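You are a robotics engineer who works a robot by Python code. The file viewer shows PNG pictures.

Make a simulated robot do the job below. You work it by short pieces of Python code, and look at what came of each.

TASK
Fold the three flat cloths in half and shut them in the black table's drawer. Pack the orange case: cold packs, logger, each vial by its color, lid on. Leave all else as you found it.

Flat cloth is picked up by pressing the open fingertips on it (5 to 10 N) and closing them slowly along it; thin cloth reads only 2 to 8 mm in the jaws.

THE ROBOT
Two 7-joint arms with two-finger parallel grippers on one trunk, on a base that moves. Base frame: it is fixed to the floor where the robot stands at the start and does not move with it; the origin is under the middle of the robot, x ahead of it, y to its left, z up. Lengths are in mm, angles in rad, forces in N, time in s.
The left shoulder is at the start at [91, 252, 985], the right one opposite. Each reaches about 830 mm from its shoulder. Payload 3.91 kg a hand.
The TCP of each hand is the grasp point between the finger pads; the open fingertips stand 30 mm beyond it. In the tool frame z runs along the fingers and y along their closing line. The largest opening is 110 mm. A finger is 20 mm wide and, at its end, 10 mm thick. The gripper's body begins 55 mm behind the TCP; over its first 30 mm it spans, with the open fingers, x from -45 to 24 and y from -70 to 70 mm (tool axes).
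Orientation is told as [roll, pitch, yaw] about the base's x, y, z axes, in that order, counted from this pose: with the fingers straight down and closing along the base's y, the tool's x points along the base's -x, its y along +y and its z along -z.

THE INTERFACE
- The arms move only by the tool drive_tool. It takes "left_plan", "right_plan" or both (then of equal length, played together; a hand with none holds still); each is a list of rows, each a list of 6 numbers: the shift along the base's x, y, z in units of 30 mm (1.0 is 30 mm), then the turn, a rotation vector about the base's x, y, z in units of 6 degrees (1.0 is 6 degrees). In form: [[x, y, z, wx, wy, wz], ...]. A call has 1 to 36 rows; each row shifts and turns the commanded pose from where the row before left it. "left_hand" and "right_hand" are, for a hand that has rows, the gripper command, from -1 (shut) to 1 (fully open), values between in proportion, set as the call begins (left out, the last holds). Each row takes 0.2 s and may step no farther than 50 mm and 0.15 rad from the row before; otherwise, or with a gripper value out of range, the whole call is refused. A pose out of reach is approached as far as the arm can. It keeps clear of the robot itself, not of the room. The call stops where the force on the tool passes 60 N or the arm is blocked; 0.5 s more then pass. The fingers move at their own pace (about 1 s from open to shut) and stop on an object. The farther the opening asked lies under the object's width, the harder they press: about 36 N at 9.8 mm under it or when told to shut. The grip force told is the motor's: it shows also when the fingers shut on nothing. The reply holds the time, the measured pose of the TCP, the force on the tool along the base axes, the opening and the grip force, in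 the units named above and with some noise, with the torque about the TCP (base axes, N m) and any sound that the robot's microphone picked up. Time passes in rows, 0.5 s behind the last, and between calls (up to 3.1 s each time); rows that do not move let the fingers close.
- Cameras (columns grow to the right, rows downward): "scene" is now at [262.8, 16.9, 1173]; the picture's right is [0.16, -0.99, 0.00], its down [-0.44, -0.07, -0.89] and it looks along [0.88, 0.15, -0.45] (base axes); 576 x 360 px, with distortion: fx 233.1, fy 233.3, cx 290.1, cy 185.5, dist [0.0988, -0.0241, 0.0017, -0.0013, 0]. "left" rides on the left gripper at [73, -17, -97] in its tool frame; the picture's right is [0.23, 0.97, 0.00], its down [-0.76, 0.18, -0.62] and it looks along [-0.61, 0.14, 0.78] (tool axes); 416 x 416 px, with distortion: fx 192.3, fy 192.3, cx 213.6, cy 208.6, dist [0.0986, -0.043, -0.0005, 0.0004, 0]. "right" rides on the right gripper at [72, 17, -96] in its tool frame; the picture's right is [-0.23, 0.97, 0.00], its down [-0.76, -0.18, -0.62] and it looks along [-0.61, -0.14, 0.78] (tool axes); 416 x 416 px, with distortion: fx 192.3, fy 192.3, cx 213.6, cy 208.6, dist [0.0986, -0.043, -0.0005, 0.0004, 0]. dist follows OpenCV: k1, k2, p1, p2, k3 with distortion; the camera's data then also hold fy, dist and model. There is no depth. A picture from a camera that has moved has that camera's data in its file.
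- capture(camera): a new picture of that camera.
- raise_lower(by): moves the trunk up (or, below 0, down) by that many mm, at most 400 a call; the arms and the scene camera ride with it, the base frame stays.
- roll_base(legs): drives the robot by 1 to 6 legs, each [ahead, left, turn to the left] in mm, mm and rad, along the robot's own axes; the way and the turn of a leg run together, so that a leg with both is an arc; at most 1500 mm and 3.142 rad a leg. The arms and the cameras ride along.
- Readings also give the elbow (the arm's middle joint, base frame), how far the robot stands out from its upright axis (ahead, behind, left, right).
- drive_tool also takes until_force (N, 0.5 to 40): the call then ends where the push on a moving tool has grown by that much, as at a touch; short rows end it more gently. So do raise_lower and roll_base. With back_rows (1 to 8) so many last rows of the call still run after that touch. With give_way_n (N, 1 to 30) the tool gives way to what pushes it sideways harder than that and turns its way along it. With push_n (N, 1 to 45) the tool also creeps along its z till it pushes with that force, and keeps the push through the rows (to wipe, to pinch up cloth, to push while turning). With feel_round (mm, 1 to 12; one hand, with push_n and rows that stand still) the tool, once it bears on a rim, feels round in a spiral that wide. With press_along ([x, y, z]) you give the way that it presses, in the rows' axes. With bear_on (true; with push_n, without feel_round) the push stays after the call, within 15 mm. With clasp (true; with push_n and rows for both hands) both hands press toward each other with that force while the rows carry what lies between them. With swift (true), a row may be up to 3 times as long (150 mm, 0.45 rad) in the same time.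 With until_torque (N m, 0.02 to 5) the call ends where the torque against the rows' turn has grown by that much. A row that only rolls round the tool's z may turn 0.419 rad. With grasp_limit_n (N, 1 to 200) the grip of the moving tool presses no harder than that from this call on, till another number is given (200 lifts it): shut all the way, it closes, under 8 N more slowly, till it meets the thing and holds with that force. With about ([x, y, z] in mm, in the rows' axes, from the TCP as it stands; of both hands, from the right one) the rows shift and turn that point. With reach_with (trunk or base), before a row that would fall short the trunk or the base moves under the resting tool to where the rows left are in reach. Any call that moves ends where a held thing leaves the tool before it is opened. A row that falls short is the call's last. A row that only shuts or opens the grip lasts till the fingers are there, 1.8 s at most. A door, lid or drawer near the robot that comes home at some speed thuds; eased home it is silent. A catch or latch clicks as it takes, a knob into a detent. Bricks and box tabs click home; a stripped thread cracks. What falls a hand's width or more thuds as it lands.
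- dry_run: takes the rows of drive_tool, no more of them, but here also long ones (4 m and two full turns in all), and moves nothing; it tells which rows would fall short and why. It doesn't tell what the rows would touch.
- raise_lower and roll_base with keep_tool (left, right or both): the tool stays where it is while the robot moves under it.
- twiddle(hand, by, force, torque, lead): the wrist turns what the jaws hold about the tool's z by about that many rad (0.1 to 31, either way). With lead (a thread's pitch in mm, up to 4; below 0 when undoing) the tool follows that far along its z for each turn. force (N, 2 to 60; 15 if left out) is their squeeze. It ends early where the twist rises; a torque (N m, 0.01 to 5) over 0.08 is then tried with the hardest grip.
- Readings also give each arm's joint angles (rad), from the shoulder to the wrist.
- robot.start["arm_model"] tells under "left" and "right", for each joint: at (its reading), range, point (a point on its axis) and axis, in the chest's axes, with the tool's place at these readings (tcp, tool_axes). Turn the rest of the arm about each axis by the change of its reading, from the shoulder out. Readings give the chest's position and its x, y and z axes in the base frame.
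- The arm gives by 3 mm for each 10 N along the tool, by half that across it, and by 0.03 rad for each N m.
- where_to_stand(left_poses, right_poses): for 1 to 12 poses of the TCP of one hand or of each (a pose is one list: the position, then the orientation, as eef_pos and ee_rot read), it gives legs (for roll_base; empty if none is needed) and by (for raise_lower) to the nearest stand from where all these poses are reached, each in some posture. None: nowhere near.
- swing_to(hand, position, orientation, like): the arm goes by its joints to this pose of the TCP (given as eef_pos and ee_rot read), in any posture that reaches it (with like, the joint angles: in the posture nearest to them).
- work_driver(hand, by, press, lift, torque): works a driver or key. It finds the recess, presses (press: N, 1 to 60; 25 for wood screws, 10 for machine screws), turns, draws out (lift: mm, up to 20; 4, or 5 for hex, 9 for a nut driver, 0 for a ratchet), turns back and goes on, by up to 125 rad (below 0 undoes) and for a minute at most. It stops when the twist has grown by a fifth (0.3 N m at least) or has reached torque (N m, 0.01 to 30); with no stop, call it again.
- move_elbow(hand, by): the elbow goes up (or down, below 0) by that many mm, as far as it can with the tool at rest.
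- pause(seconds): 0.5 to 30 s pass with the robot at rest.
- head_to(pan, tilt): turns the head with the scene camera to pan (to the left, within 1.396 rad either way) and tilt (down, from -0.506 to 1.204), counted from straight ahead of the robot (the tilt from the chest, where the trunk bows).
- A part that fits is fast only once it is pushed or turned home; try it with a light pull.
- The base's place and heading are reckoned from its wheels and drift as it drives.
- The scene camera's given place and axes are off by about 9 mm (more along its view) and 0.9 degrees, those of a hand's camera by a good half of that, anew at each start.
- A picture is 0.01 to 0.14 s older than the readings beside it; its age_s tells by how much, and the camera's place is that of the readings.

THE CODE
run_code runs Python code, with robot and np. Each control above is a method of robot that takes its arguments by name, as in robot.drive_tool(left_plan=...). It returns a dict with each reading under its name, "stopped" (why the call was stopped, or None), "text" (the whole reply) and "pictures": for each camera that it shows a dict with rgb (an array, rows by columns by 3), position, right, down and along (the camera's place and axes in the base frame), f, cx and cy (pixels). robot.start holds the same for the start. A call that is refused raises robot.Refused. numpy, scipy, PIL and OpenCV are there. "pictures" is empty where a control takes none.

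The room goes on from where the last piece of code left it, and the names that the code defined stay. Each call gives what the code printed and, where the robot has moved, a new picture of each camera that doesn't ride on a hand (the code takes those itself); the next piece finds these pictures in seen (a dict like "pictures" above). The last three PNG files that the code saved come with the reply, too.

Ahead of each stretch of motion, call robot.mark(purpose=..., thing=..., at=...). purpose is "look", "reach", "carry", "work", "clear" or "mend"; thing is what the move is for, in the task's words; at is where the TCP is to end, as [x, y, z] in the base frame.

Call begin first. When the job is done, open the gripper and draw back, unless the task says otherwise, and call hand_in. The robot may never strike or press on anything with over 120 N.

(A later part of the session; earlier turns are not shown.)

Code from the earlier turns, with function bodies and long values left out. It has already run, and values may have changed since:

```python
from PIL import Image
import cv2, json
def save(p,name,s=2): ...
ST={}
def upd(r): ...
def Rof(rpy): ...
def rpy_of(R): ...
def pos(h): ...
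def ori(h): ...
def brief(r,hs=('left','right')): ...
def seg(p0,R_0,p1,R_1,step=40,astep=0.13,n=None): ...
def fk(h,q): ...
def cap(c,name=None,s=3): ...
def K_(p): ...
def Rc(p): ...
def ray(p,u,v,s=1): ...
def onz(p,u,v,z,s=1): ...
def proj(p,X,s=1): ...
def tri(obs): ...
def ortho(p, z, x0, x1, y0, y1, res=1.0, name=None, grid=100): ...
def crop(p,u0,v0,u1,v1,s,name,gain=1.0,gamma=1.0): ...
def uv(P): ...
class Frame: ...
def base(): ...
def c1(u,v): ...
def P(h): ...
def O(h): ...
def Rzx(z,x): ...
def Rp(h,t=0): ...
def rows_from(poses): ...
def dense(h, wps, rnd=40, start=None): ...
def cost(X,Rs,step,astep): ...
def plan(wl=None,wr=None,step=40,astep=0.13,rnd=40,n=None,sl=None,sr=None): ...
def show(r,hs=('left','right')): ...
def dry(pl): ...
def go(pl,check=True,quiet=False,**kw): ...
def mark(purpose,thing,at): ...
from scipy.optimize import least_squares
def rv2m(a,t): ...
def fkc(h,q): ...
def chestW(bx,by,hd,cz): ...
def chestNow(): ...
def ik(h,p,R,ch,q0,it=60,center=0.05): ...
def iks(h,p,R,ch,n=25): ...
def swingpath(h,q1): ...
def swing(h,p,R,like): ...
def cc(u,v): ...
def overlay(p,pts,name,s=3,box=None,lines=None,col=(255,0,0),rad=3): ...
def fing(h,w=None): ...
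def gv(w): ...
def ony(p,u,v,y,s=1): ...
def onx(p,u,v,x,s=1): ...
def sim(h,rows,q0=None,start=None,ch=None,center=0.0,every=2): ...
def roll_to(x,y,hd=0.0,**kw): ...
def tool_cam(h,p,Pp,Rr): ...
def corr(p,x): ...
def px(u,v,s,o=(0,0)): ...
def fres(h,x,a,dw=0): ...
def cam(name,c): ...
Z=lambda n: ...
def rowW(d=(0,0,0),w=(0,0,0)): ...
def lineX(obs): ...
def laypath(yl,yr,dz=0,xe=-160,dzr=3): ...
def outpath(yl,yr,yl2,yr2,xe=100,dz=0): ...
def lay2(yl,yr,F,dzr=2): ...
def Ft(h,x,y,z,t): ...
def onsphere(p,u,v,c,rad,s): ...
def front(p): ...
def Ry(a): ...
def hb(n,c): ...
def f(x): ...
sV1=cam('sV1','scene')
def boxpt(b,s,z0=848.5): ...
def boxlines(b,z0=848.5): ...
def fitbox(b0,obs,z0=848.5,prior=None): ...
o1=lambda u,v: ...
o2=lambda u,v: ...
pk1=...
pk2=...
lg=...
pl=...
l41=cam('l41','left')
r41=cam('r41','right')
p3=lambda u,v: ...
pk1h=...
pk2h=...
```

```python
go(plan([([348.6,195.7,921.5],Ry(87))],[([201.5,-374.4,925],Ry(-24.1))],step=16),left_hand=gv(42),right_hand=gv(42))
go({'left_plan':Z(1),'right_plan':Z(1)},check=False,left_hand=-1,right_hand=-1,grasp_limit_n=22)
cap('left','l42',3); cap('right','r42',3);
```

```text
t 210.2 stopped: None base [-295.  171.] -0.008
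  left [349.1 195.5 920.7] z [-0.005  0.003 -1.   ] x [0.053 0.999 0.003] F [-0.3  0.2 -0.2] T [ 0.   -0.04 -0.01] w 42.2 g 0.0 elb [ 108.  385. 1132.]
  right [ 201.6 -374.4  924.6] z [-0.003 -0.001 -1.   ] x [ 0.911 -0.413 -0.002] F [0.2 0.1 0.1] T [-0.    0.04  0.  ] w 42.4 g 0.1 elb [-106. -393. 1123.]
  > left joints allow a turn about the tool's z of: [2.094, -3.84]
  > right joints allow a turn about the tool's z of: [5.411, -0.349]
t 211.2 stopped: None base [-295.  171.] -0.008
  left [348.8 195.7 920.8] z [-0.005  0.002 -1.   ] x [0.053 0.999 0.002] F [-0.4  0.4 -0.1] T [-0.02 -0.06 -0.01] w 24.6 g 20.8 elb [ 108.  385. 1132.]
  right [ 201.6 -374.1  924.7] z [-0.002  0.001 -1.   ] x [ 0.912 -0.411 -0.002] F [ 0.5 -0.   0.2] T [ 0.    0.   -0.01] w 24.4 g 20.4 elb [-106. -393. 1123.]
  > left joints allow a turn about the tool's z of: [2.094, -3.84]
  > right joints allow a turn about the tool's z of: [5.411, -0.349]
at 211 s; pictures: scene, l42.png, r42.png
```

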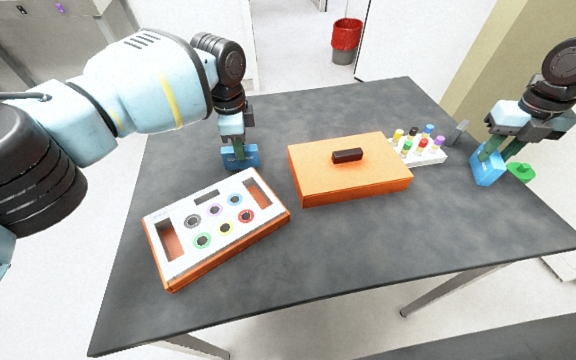

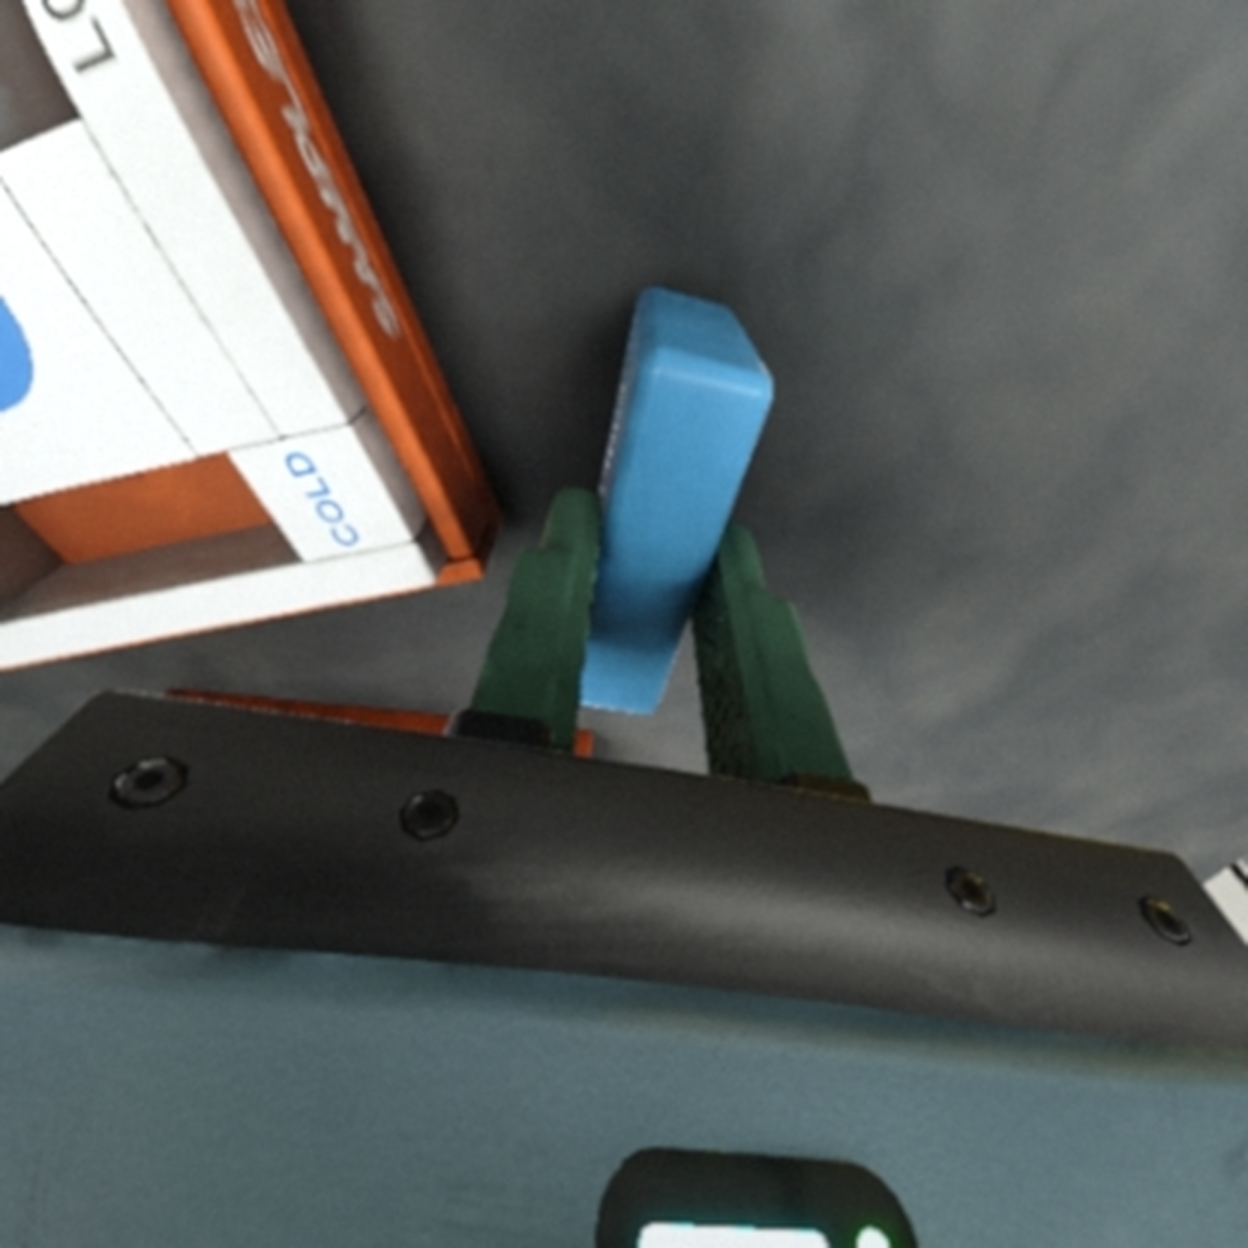

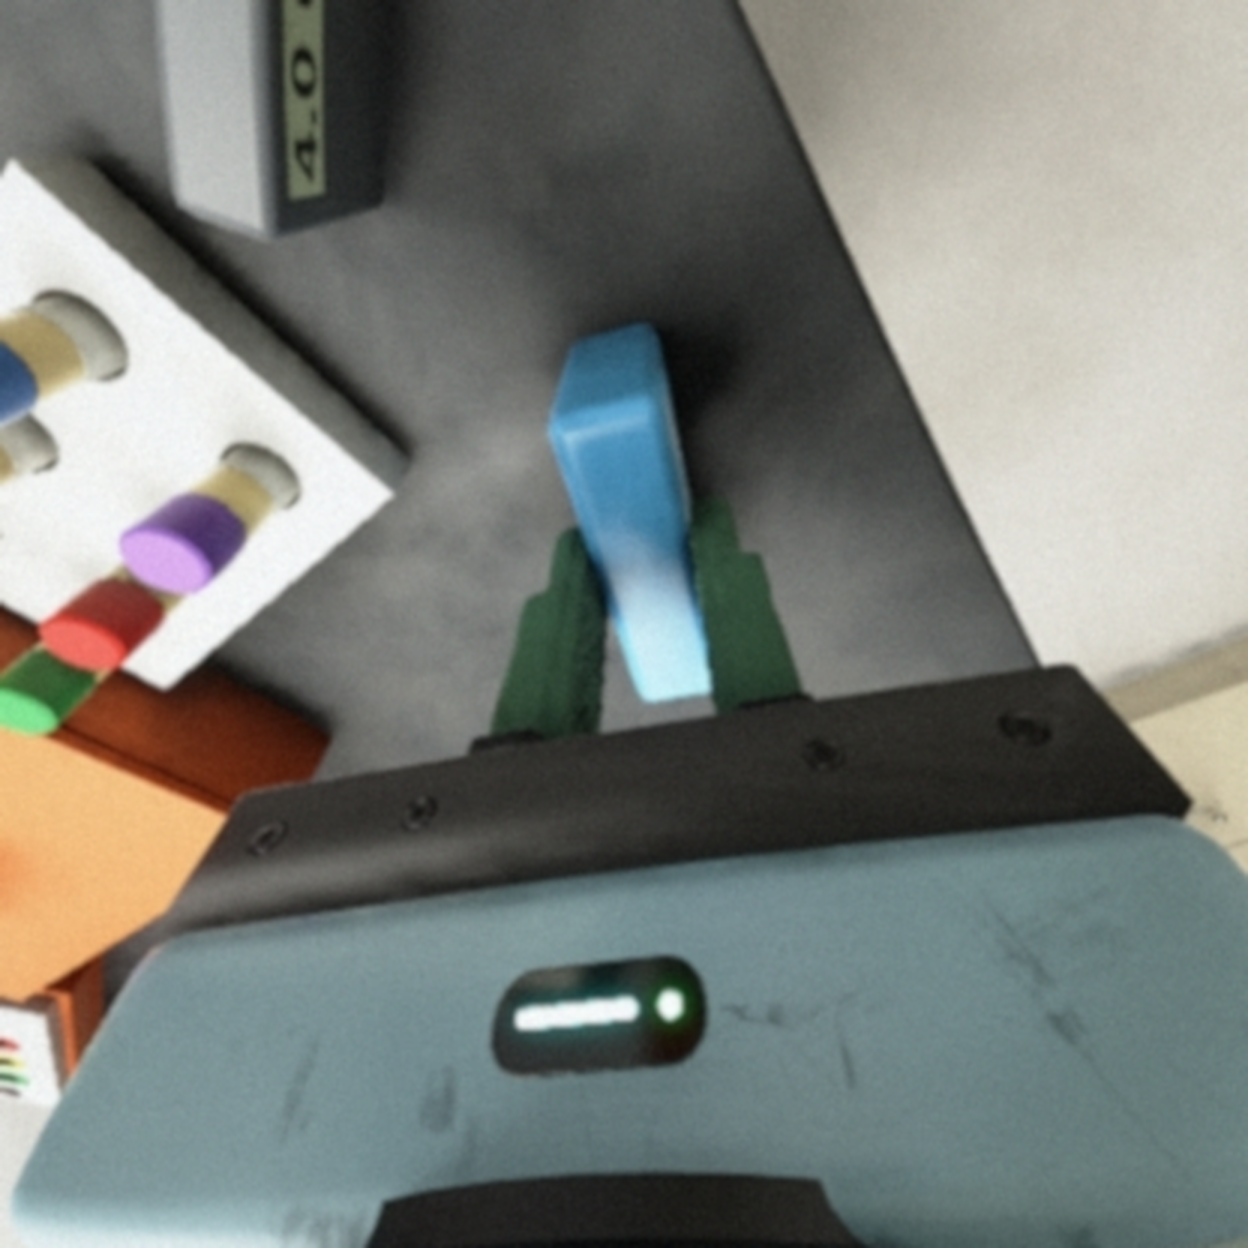

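```python
for h in ['left','right']:
    print(h,P(h).round(1),np.round(O(h),3))
print(base())
cap('scene','s50',2);cap('left','l50',2);cap('right','r50',2)
```

```text
left [348.8 195.7 920.8] [[ 0.053  0.999 -0.005]
 [ 0.999 -0.053  0.002]
 [ 0.002 -0.005 -1.   ]]
right [ 201.6 -374.1  924.7] [[ 0.912 -0.411 -0.002]
 [-0.411 -0.912  0.001]
 [-0.002  0.    -1.   ]]
(array([-295.156,  171.409]), np.float64(-0.007964532095706023))
at 211 s; pictures: s50.png, l50.png, r50.png
```

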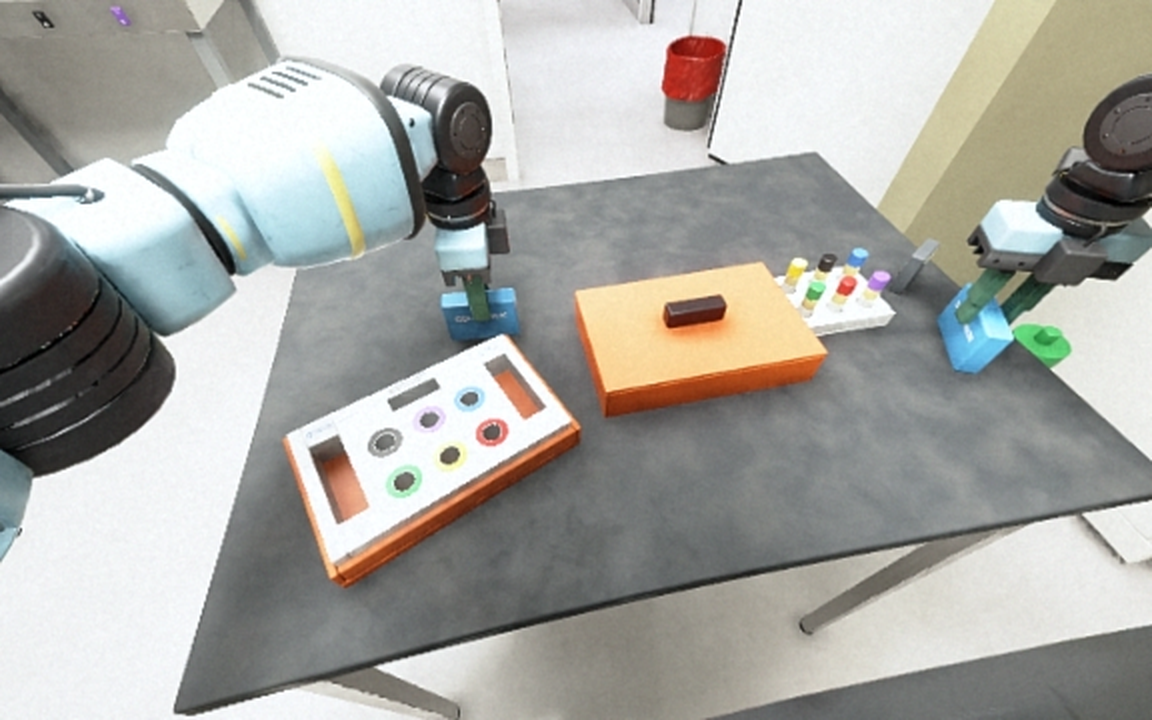

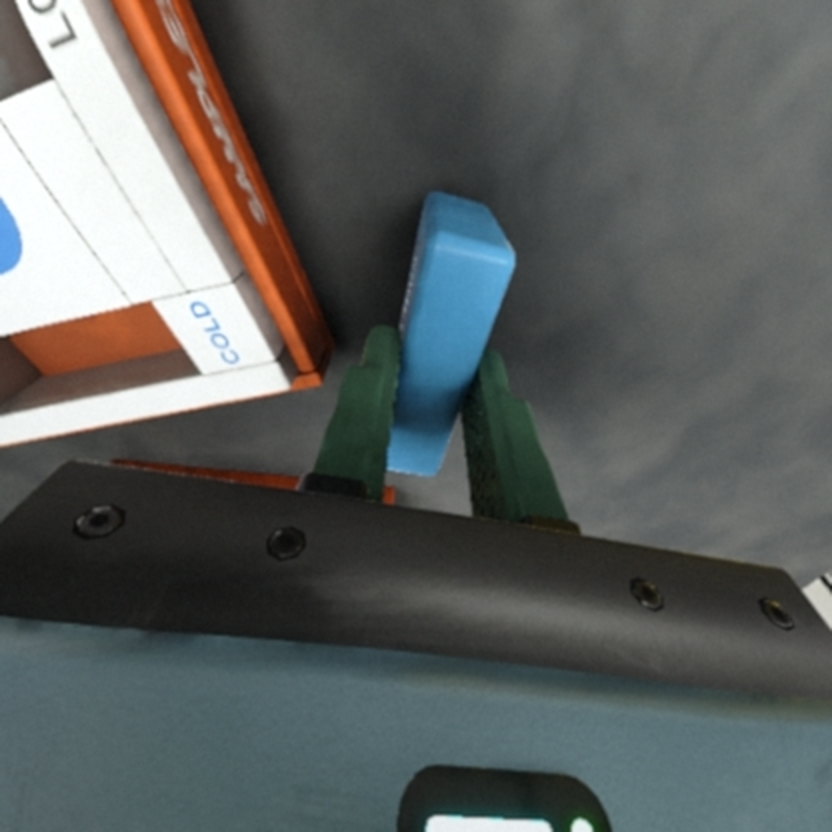

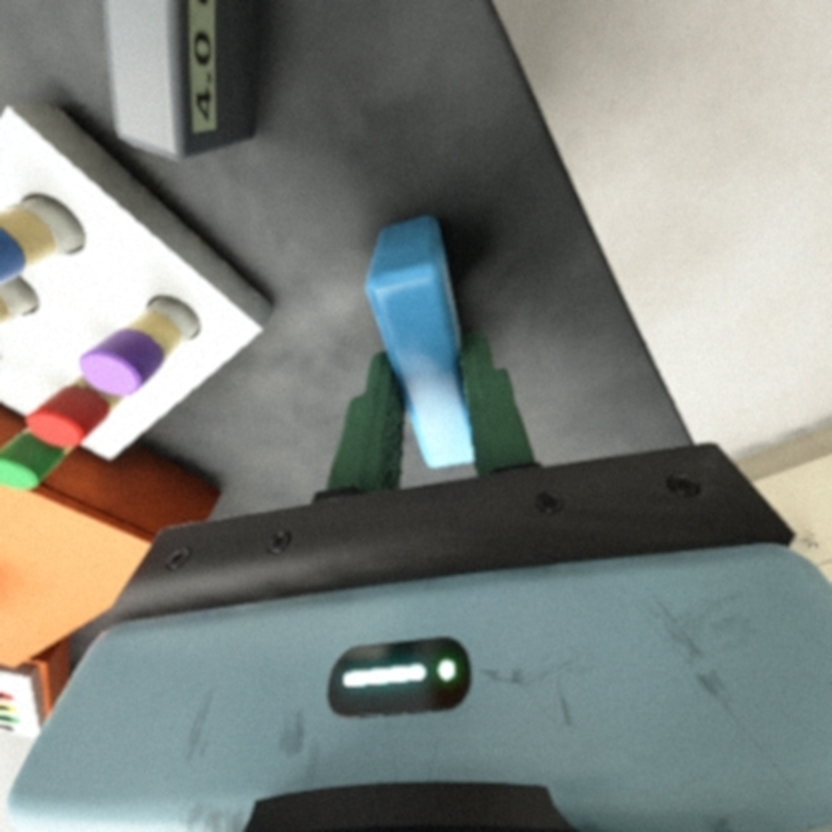

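```python
print(pk1h,pk2h,lg)
pl_=cam('l50','left'); pr_=cam('r50','right')
overlay(pl_,None,'a',4,(150,70,300,260),boxlines(pk1h,847)+fing('left'))
overlay(pr_,None,'b',4,(150,80,300,260),boxlines(pk2h,850)+fing('right'))
pl=plan([([348.8,195.7,1000],None),([146.3,338.8,1000],Ry(22.4))],[([201.6,-374.1,1030],None),([218.3,168.3,1030],Ry(22.4))])
print(len(pl['left_plan']),dry(pl))
for h in['left','right']:
    print(sim(h,pl[h+'_plan']))
```

```text
[348.647 195.746  87.016  86.673  25.1    58.466] [ 201.528 -374.368  -24.087   86.437   23.902   59.206] [ 318.931 -382.55   -55.041   51.959   13.395   55.743]
16 every row is in reach
1 [349. 196. 950.] [ 2.07 -0.01 -1.65  0.75  1.65 -1.55 -0.86] 0.0 0.39 [ 108.  387. 1147.]
3 [336. 205. 996.] [ 2.14  0.07 -1.62  0.89  1.68 -1.61 -0.85] 0.0 0.4 [ 108.  411. 1173.]
5 [ 308.  224. 1000.] [ 2.15  0.2  -1.61  1.14  1.68 -1.61 -0.9 ] 0.0 0.4 [ 106.  456. 1177.]
7 [ 279.  245. 1000.] [ 2.15  0.32 -1.6   1.35  1.68 -1.6  -0.97] 0.0 0.4 [  99.  495. 1177.]
9 [ 250.  266. 1000.] [ 2.16  0.42 -1.59  1.54  1.68 -1.6  -1.06] 0.0 0.4 [  90.  529. 1177.]
11 [ 220.  287. 1000.] [ 2.16  0.52 -1.59  1.7   1.69 -1.6  -1.15] 0.0 0.4 [  78.  560. 1177.]
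13 [ 191.  307. 1000.] [ 2.16  0.62 -1.58  1.85  1.69 -1.61 -1.26] 0.0 0.4 [  63.  588. 1176.]
15 [ 161.  328. 1000.] [ 2.16  0.71 -1.57  1.99  1.69 -1.61 -1.38] 0.0 0.4 [  47.  614. 1174.]
16 [ 146.  339. 1000.] [ 2.16  0.76 -1.56  2.05  1.7  -1.61 -1.45] 0.0 0.39 [  37.  627. 1173.]
[ 2.162  0.759 -1.562  2.053  1.698 -1.614 -1.446]
1 [ 202. -374.  964.] [ 1.94  1.28 -1.41  1.45  1.54 -1.65 -2.56] 0.0 0.36 [-105. -393. 1133.]
3 [ 202. -346. 1029.] [ 2.06  1.24 -1.36  1.49  1.56 -1.81 -2.52] 0.0 0.2 [ -95. -389. 1149.]
5 [ 205. -266. 1030.] [ 2.05  1.17 -1.35  1.66  1.6  -1.8  -2.4 ] 0.0 0.2 [ -73. -378. 1149.]
7 [ 207. -187. 1030.] [ 2.05  1.05 -1.35  1.76  1.62 -1.8  -2.29] 0.0 0.21 [ -40. -358. 1149.]
9 [ 210. -108. 1030.] [ 2.06  0.89 -1.36  1.8   1.64 -1.79 -2.21] 0.0 0.21 [   1. -325. 1151.]
11 [ 212.  -30. 1030.] [ 2.06  0.71 -1.37  1.78  1.64 -1.78 -2.17] 0.0 0.22 [  42. -278. 1153.]
13 [ 215.   49. 1030.] [ 2.07  0.5  -1.38  1.7   1.63 -1.77 -2.16] 0.0 0.24 [  76. -220. 1157.]
15 [ 217.  128. 1030.] [ 2.09  0.29 -1.4   1.55  1.62 -1.76 -2.2 ] 0.0 0.25 [  98. -151. 1161.]
16 [ 218.  168. 1030.] [ 2.09  0.17 -1.41  1.45  1.61 -1.75 -2.25] 0.0 0.26 [ 104. -113. 1164.]
[ 2.093  0.173 -1.406  1.455  1.609 -1.751 -2.25 ]
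at 211 s; pictures: scene, a.png, b.png
```

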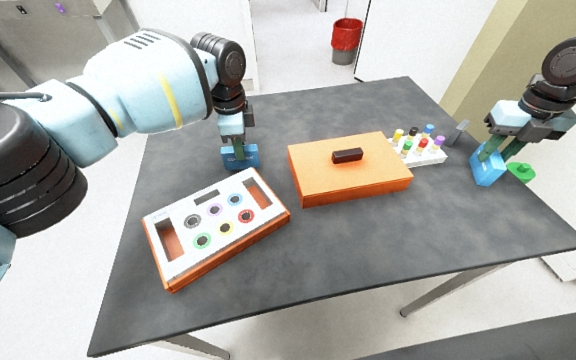

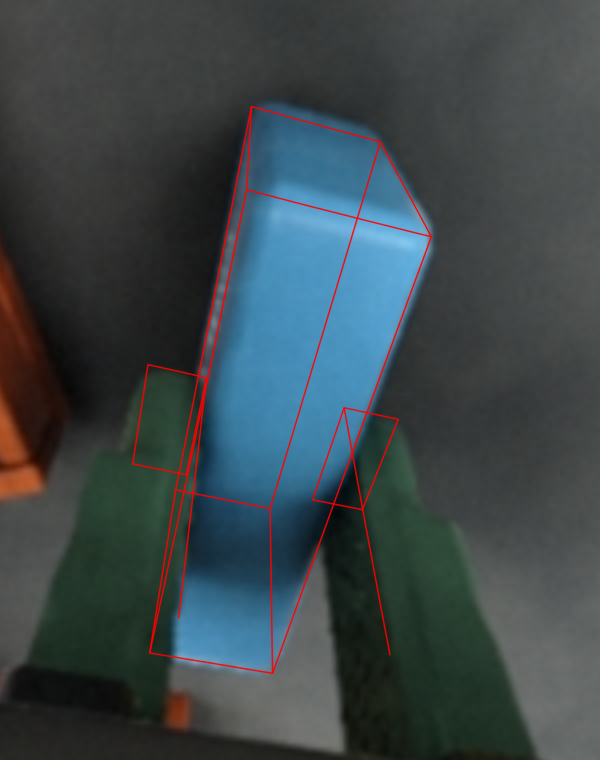

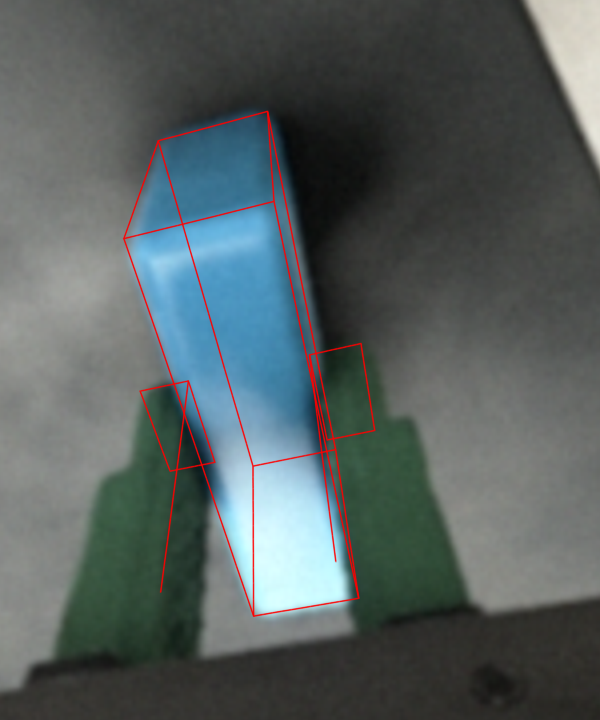

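```python
mark('carry','cold packs',[146.3,338.8,982])
pl=plan([([348.8,195.7,1003],None),([146.3,338.8,1000],Ry(22.4)),([146.3,338.8,981],Ry(22.4))],[([201.6,-374.1,1025],None),([218.3,168.3,1020],Ry(22.4)),([218.3,168.3,985],Ry(22.4))],rnd=30)
print(len(pl['left_plan']))
go(pl)
cap('scene','s51',2);cap('left','l51',2);cap('right','r51',2)
```

```text
17
t 215.1 stopped: None base [-295.  171.] -0.008
  left [146.5 338.2 981.6] z [ 0.001 -0.003 -1.   ] x [0.925 0.38  0.   ] F [-0.2 -0.1 -1. ] T [ 0.03 -0.02  0.  ] w 24.4 g 20.0 elb [  37.  627. 1165.]
  right [218.4 167.6 984.4] z [-0.     0.005 -1.   ] x [0.924 0.383 0.002] F [ 0.2 -0.1 -0.6] T [ 0.02  0.01 -0.01] w 24.4 g 20.7 elb [ 104. -119. 1141.]
  > left joints allow a turn about the tool's z of: [1.571, -4.363]
  > right joints allow a turn about the tool's z of: [5.236, -0.698]
at 215 s; pictures: scene, s51.png, l51.png, r51.png
```

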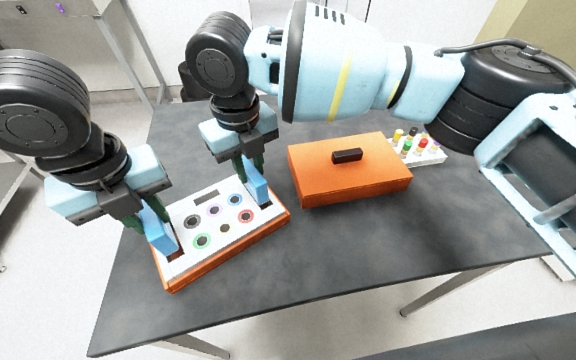

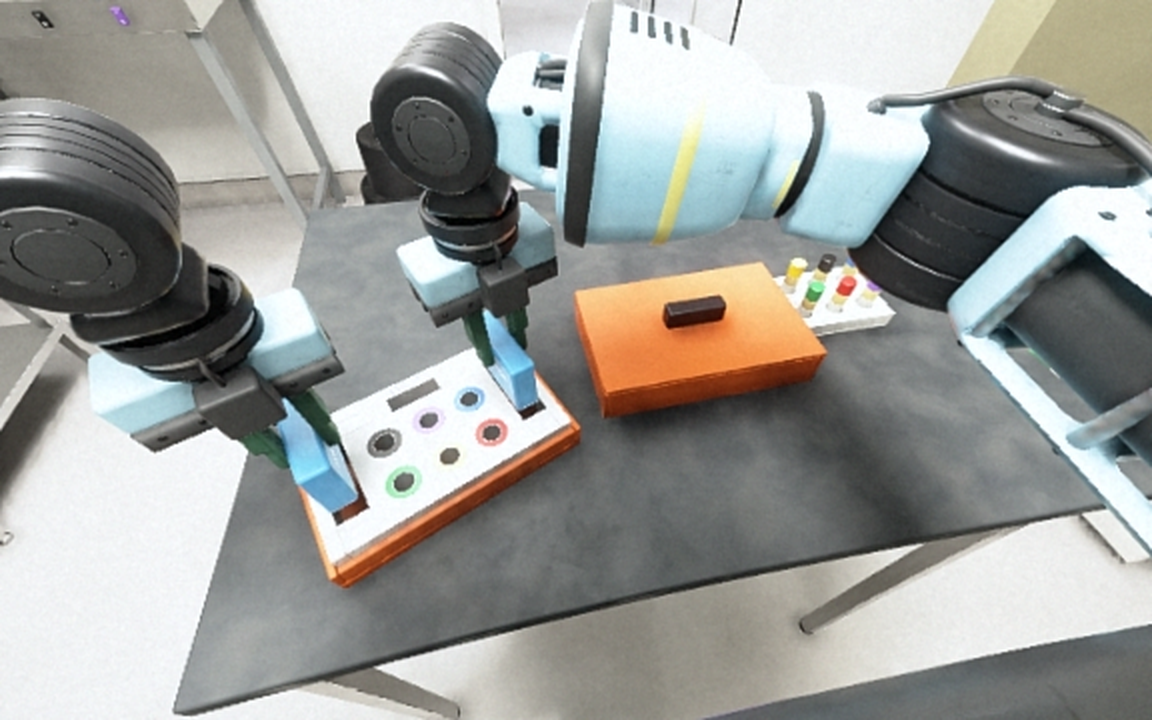

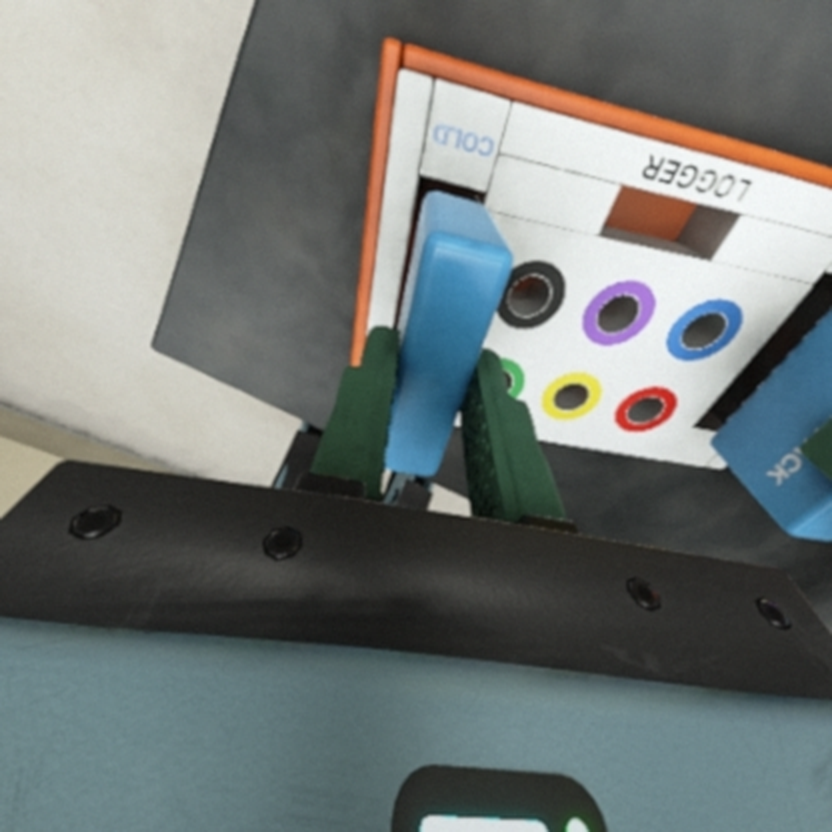

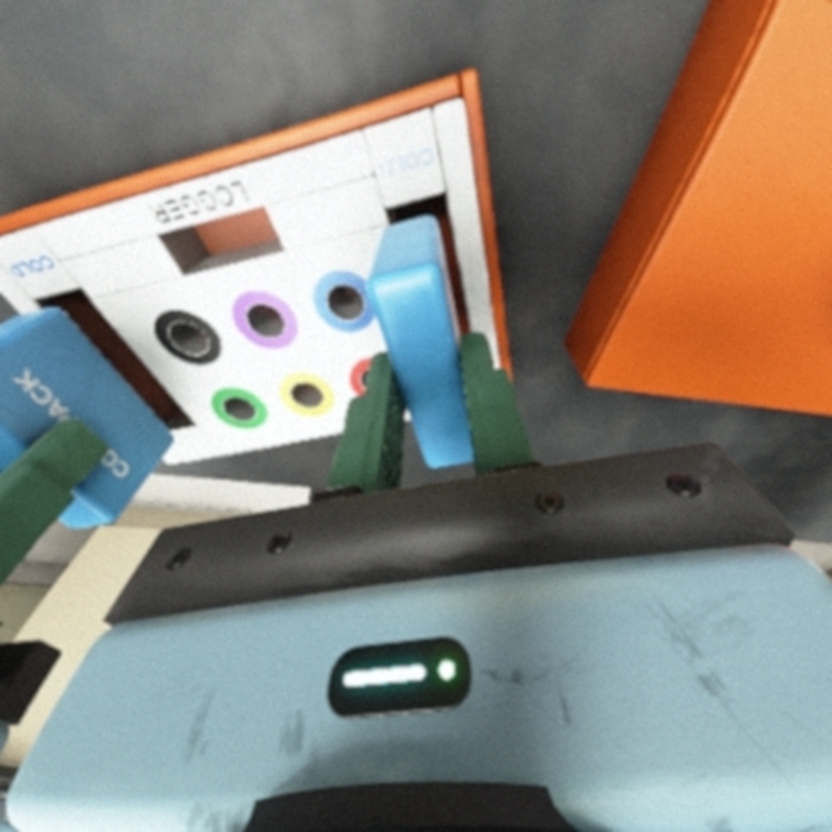

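```python
def orthoR(p,z,c,a,hx,hy,res=0.25,name=None,lines=None,grid=10,gain=1,gamma=1):
    # top view about centre c, up = azimuth a
    ca,sa=np.cos(np.radians(a)),np.sin(np.radians(a)); ex=np.array([ca,sa]); ey=np.array([-sa,ca])
    xs=np.arange(hx[1],hx[0],-res); ys=np.arange(hy[1],hy[0],-res)
    Y,X=np.meshgrid(ys,xs); Q=np.array(c)[:2]+X.ravel()[:,None]*ex+Y.ravel()[:,None]*ey
    uv=proj(p,np.c_[Q,np.full(len(Q),z)]).astype(np.float32)
    im=cv2.remap(p['rgb'],uv[:,0].reshape(X.shape),uv[:,1].reshape(X.shape),cv2.INTER_CUBIC)
    raw=im.copy()
    im=np.ascontiguousarray((np.clip(im/255*gain,0,1)**gamma*255).astype(np.uint8))
    if grid:
        ov=im.copy()
        for x in np.arange(np.ceil(hx[0]/grid)*grid,hx[1],grid):
            v=int(round((hx[1]-x)/res)); cv2.line(ov,(0,v),(im.shape[1],v),(255,0,255),1); cv2.putText(im,str(int(x)),(2,v-2),0,0.35,(255,0,0),1);cv2.putText(ov,str(int(x)),(2,v-2),0,0.35,(255,0,0),1)
        for y in np.arange(np.ceil(hy[0]/grid)*grid,hy[1],grid):
            u=int(round((hy[1]-y)/res)); cv2.line(ov,(u,0),(u,im.shape[0]),(255,0,255),1); cv2.putText(im,str(int(y)),(u+2,12),0,0.35,(255,0,0),1);cv2.putText(ov,str(int(y)),(u+2,12),0,0.35,(255,0,0),1)
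        im=cv2.addWeighted(ov,0.25,im,0.75,0)
    for L in lines or []:
        L=np.array(L,float)[:,:2]-np.array(c)[:2]; U=np.c_[(hy[1]-L@ey)/res,(hx[1]-L@ex)/res]
        cv2.polylines(im,[(U*8).round().astype(np.int32)],False,(0,255,0),1,cv2.LINE_AA,3)
    if name: Image.fromarray(im).save(name+'.png')
    return raw
def foot(h,L=86.5,T=24.5):
    return [P(h)+O(h)@np.array([i*L/2,j*T/2,75]) for i,j in[(1,1),(1,-1),(-1,-1),(-1,1),(1,1)]]
pl_=cam('l51','left'); pr_=cam('r51','right'); ps_=cam('s51','scene')
cc=(182.3,253.55)
orthoR(pl_,893,cc,22.4,(-80,90),(-135,135),0.25,'a',[foot('left'),foot('right')])
orthoR(pr_,896,cc,22.4,(-80,90),(-135,135),0.25,'b',[foot('left'),foot('right')])
orthoR(ps_,894,cc,22.4,(-80,90),(-135,135),0.25,'c',[foot('left'),foot('right')])
```

```text
at 215 s; pictures: a.png, b.png, c.png
```

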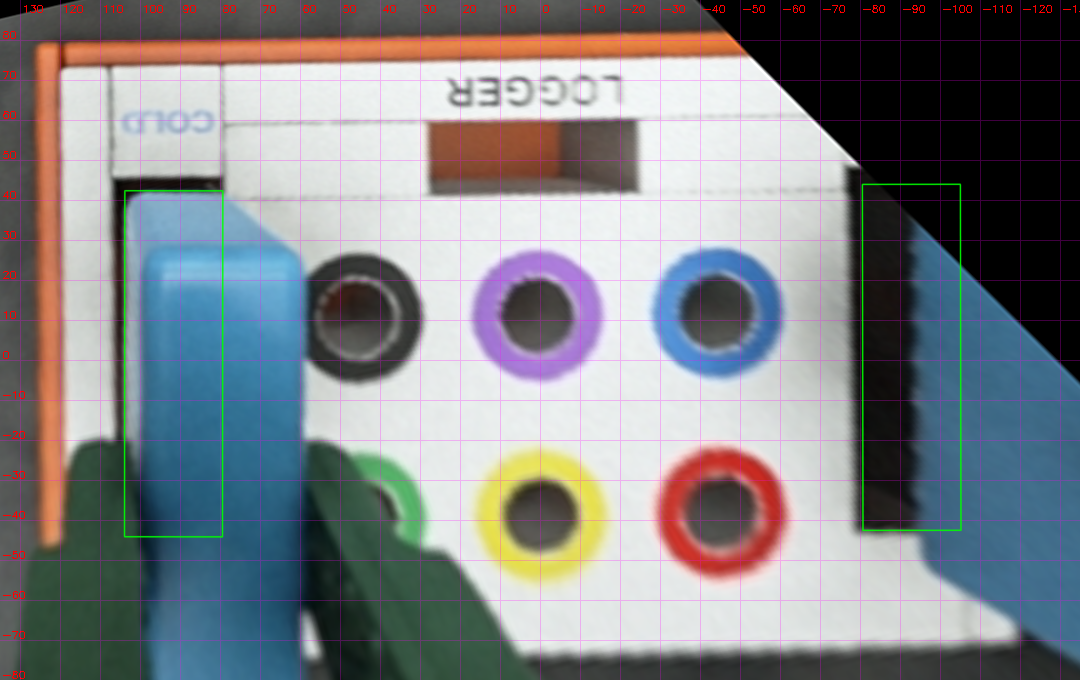

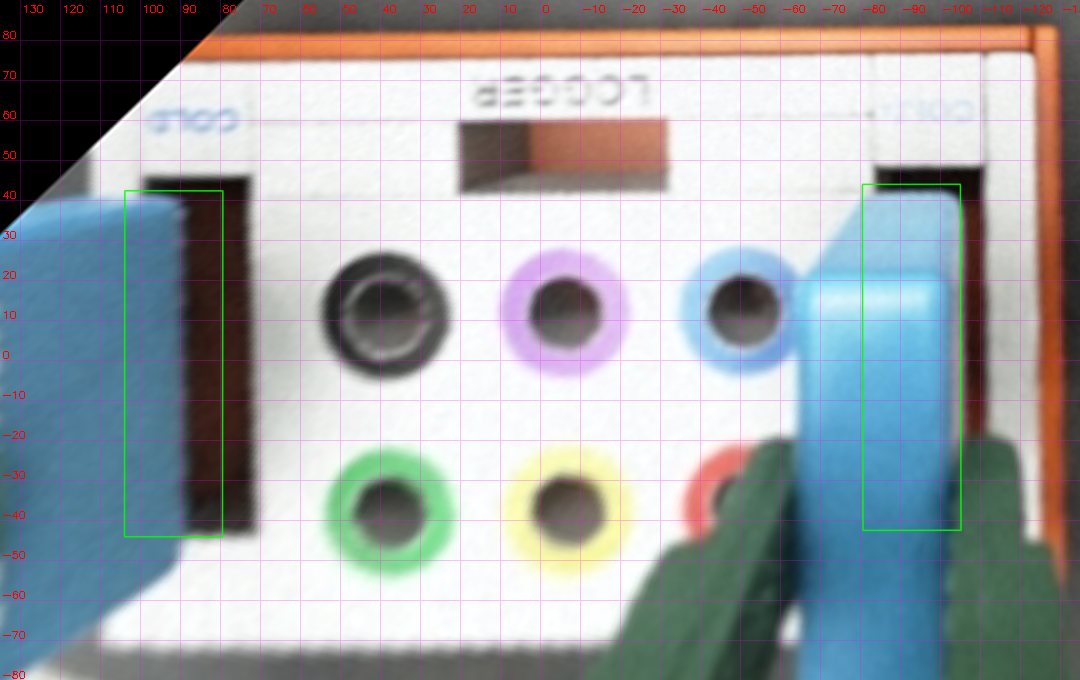

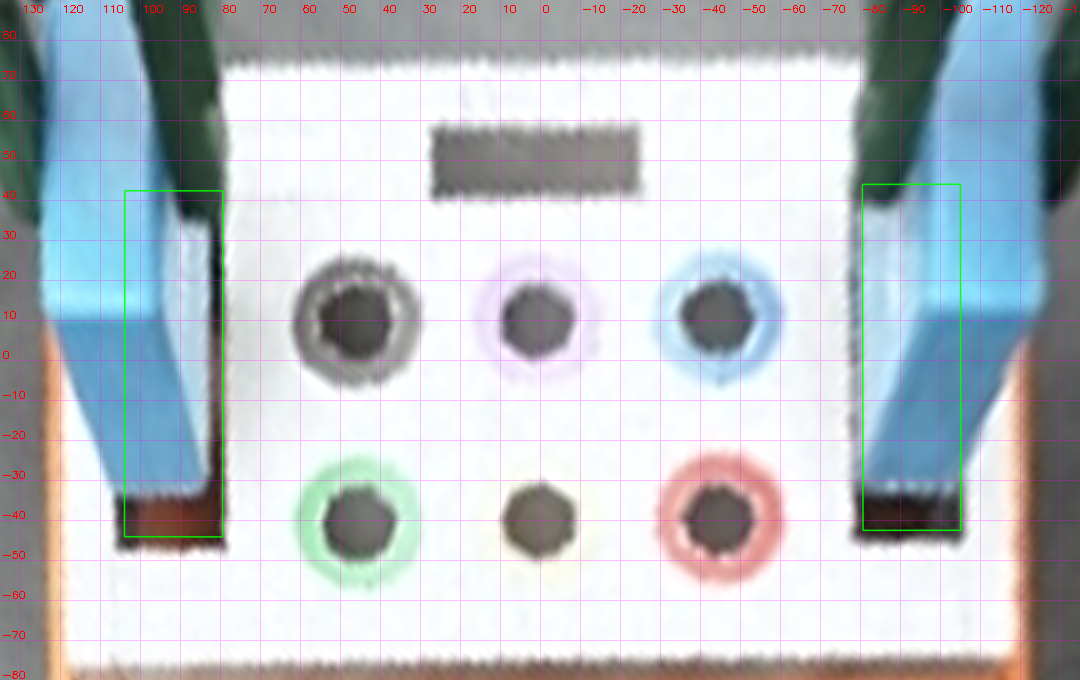

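```python
a=np.radians(22.4); ex=np.array([np.cos(a),np.sin(a),0]); ey=np.array([-np.sin(a),np.cos(a),0])
tl=P('left')+0.5*ex+1.3*ey; tr=P('right')+2.0*ex-4.2*ey
tl[2]=976;tr[2]=979
mark('carry','cold packs',[tl[0],tl[1],926])
p1=plan([(tl,Ry(23.2))],[(tr,Ry(23.1))],n=1)
pl={'left_plan':p1['left_plan']+[rowW([0,0,-9],[0,0,0])]*6,'right_plan':p1['right_plan']+[rowW([0,0,-9],[0,0,0])]*6}
print(np.round(pl['left_plan'][:2],2),np.round(pl['right_plan'][:2],2))
go(pl,until_force=6)
cap('left','l52',2);cap('right','r52',2)
```

```text
[[-0.01  0.04 -0.19  0.02  0.02  0.15]
 [ 0.    0.   -0.3   0.    0.    0.  ]] [[ 0.14 -0.08 -0.18 -0.05 -0.01  0.1 ]
 [ 0.    0.   -0.3   0.    0.    0.  ]]
t 217.9 stopped: stopped in row 7 (left hand): the force on the tool changed by as much as was asked; the commanded pose now lies on the row's line, as far along as the tool got base [-295.  171.] -0.008
  left [146.5 339.8 933.9] z [-0.007 -0.001 -1.   ] x [ 0.92   0.393 -0.007] F [-0.8  0.5 -1.1] T [-0.05 -0.1   0.  ] w 24.4 g 20.2 elb [  39.  628. 1140.]
  right [221.8 164.5 936.7] z [-0.002 -0.005 -1.   ] x [ 0.921  0.39  -0.004] F [ 0.4  0.  -1. ] T [0.01 0.07 0.  ] w 24.4 g 20.7 elb [ 103. -119. 1115.]
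  > left joints allow a turn about the tool's z of: [1.571, -4.363]
  > right joints allow a turn about the tool's z of: [5.411, -0.698]
  > stopped in row 7 (left hand): the force on the tool changed by as much as was asked; the commanded pose now lies on the row's line, as far along as the tool got
at 218 s; pictures: scene, l52.png, r52.png
```

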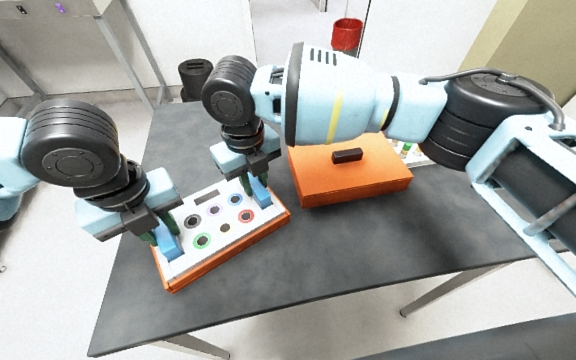

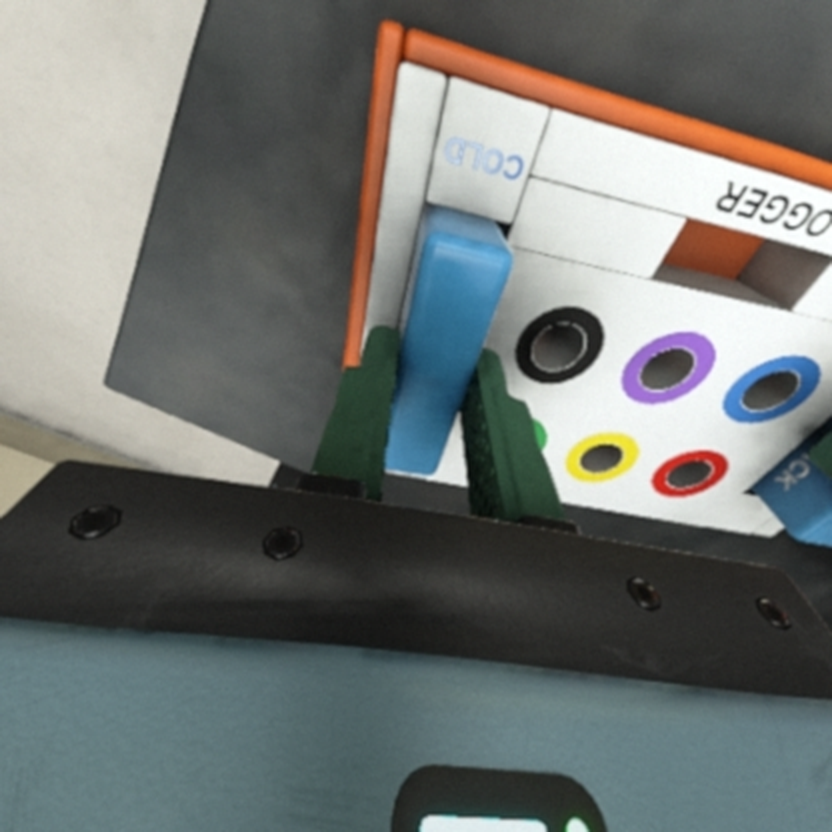

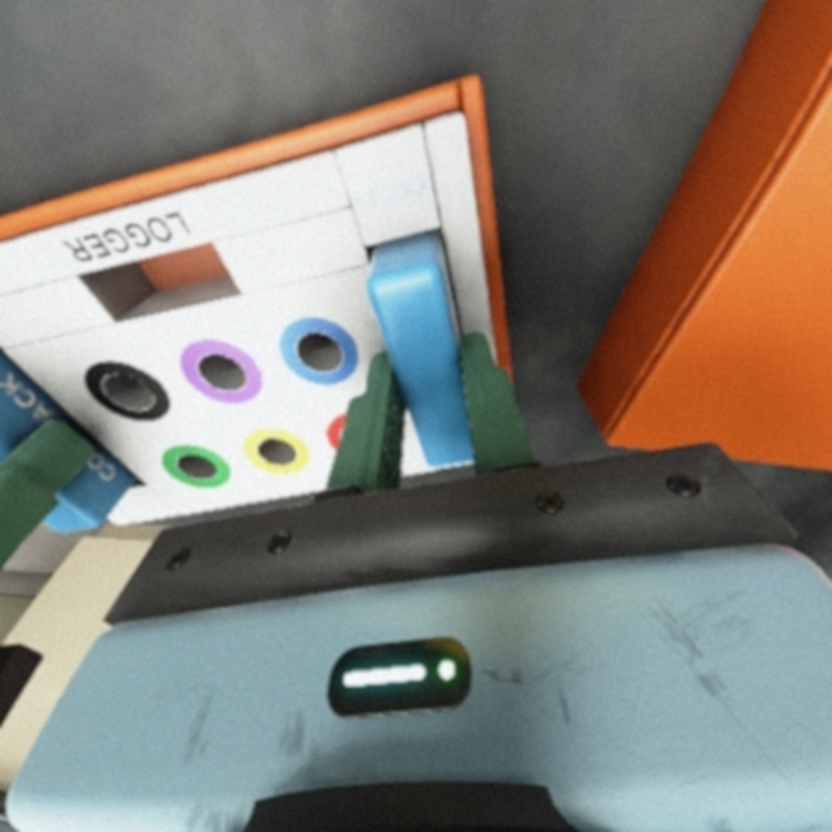

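```python
l1,l2,r1,r2=cam('l51','left'),cam('l52','left'),cam('r51','right'),cam('r52','right')
print(tri([(l1,678,241,2),(l2,737,279,2)]),tri([(r1,208,253,2),(r2,155,290,2)]))
print(tri([(l1,712,261,2),(l2,790,309,2)]),tri([(r1,184,274,2),(r2,115,321,2)]))
for p,top,bot in[(l2,(790,309),(737,279)),(r2,(115,321),(155,290))]:
    for z in(893,896):
        T=onz(p,*top,z,2); zs=np.arange(840,875,0.25); d=[np.linalg.norm(onz(p,*bot,zz,2)[:2]-T[:2]) for zz in zs]; print(z,T.round(1),zs[np.argmin(d)],min(d))
crop(l2,300,80,416,180,8,'a');crop(r2,20,100,140,180,8,'b')
```

```text
(array([232.152, 241.373, 855.486]), [0.0, 0.0]) (array([212.851, 290.116, 862.808]), [0.6, 0.6])
(array([232.209, 240.3  , 885.615]), [0.3, 0.3]) (array([213.226, 287.595, 896.061]), [0.3, 0.3])
893 [231.  247.9 893. ] 863.25 0.16428748269120624
896 [230.4 250.9 896. ] 867.0 0.16834125533921032
893 [211.2 289.6 893. ] 861.75 0.9817752797912248
896 [213.  287.4 896. ] 865.5 0.9585347828978715
at 218 s; pictures: a.png, b.png
```

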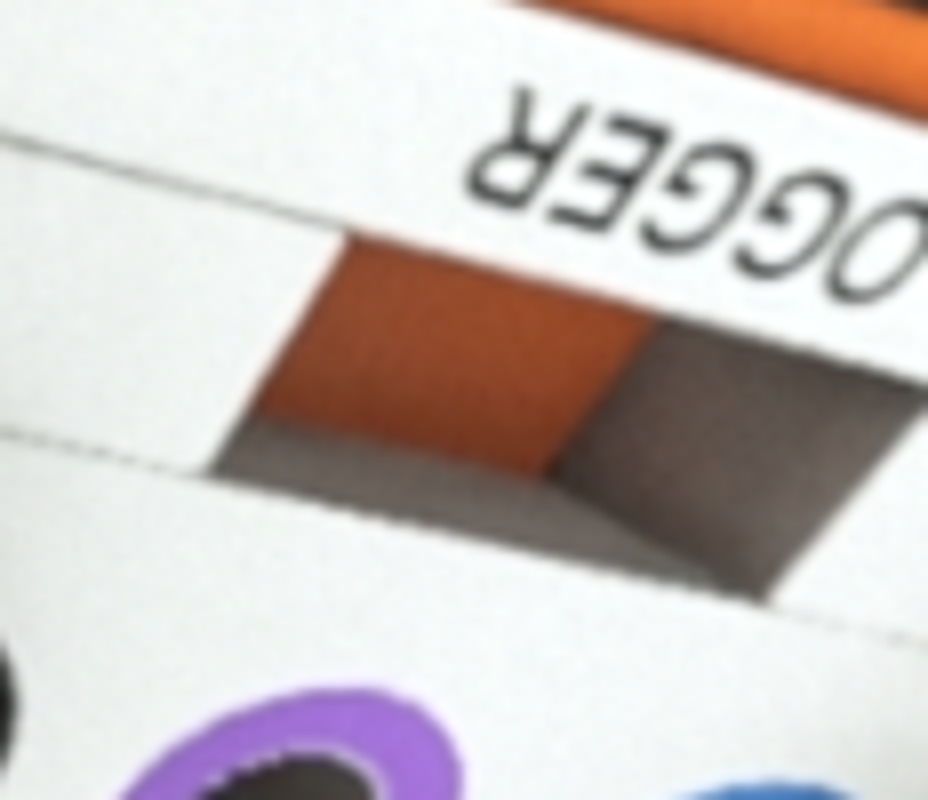

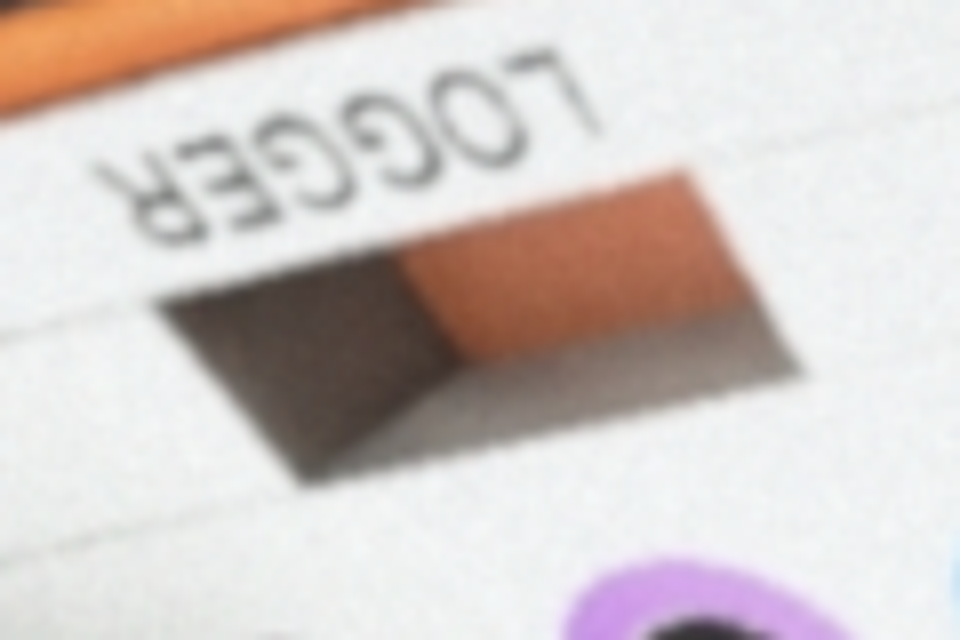

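```python
ccz=lambda x,y,z: np.array([cc[0],cc[1],0])+x*ex+y*ey+np.array([0,0,z])
pkL=ccz(0,235,985)
lgc=np.array([317.5,-380.5])
pL,pR=P('left'),P('right')
mark('clear','cold packs',[pR[0],pR[1],990])
go({'left_plan':Z(1),'right_plan':Z(1)},check=False,left_hand=gv(42),right_hand=gv(42),quiet=True)
mark('reach','logger',[*lgc,965])
pl=plan([([pL[0],pL[1],995],None),(pkL+[0,0,5],None),(pkL,None)],[([pR[0],pR[1],1005],None),([*lgc,1000],Ry(-55)),([*lgc,962],Ry(-55))],rnd=35,step=45)
print(len(pl['left_plan']))
go(pl)
cap('scene','s53',2);cap('left','l53',2);cap('right','r53',2)
```

```text
15
t 222.2 stopped: None base [-295.  171.] -0.008
  left [ 92.2 471.9 984.8] z [-0.006 -0.003 -1.   ] x [ 0.92   0.393 -0.007] F [-0.3  0.3  0.2] T [-0.03 -0.03 -0.01] w 42.4 g 0.0 elb [ -84.  724. 1152.]
  right [ 316.8 -380.5  961.4] z [-0.001 -0.006 -1.   ] x [ 0.576 -0.818  0.004] F [ 0.1 -0.   0.1] T [ 0.01  0.02 -0.01] w 42.4 g 0.0 elb [  17. -309. 1136.]
  > left joints allow a turn about the tool's z of: [1.222, -4.538]
  > right joints allow a turn about the tool's z of: [5.236, -0.698]
at 222 s; pictures: scene, s53.png, l53.png, r53.png
```

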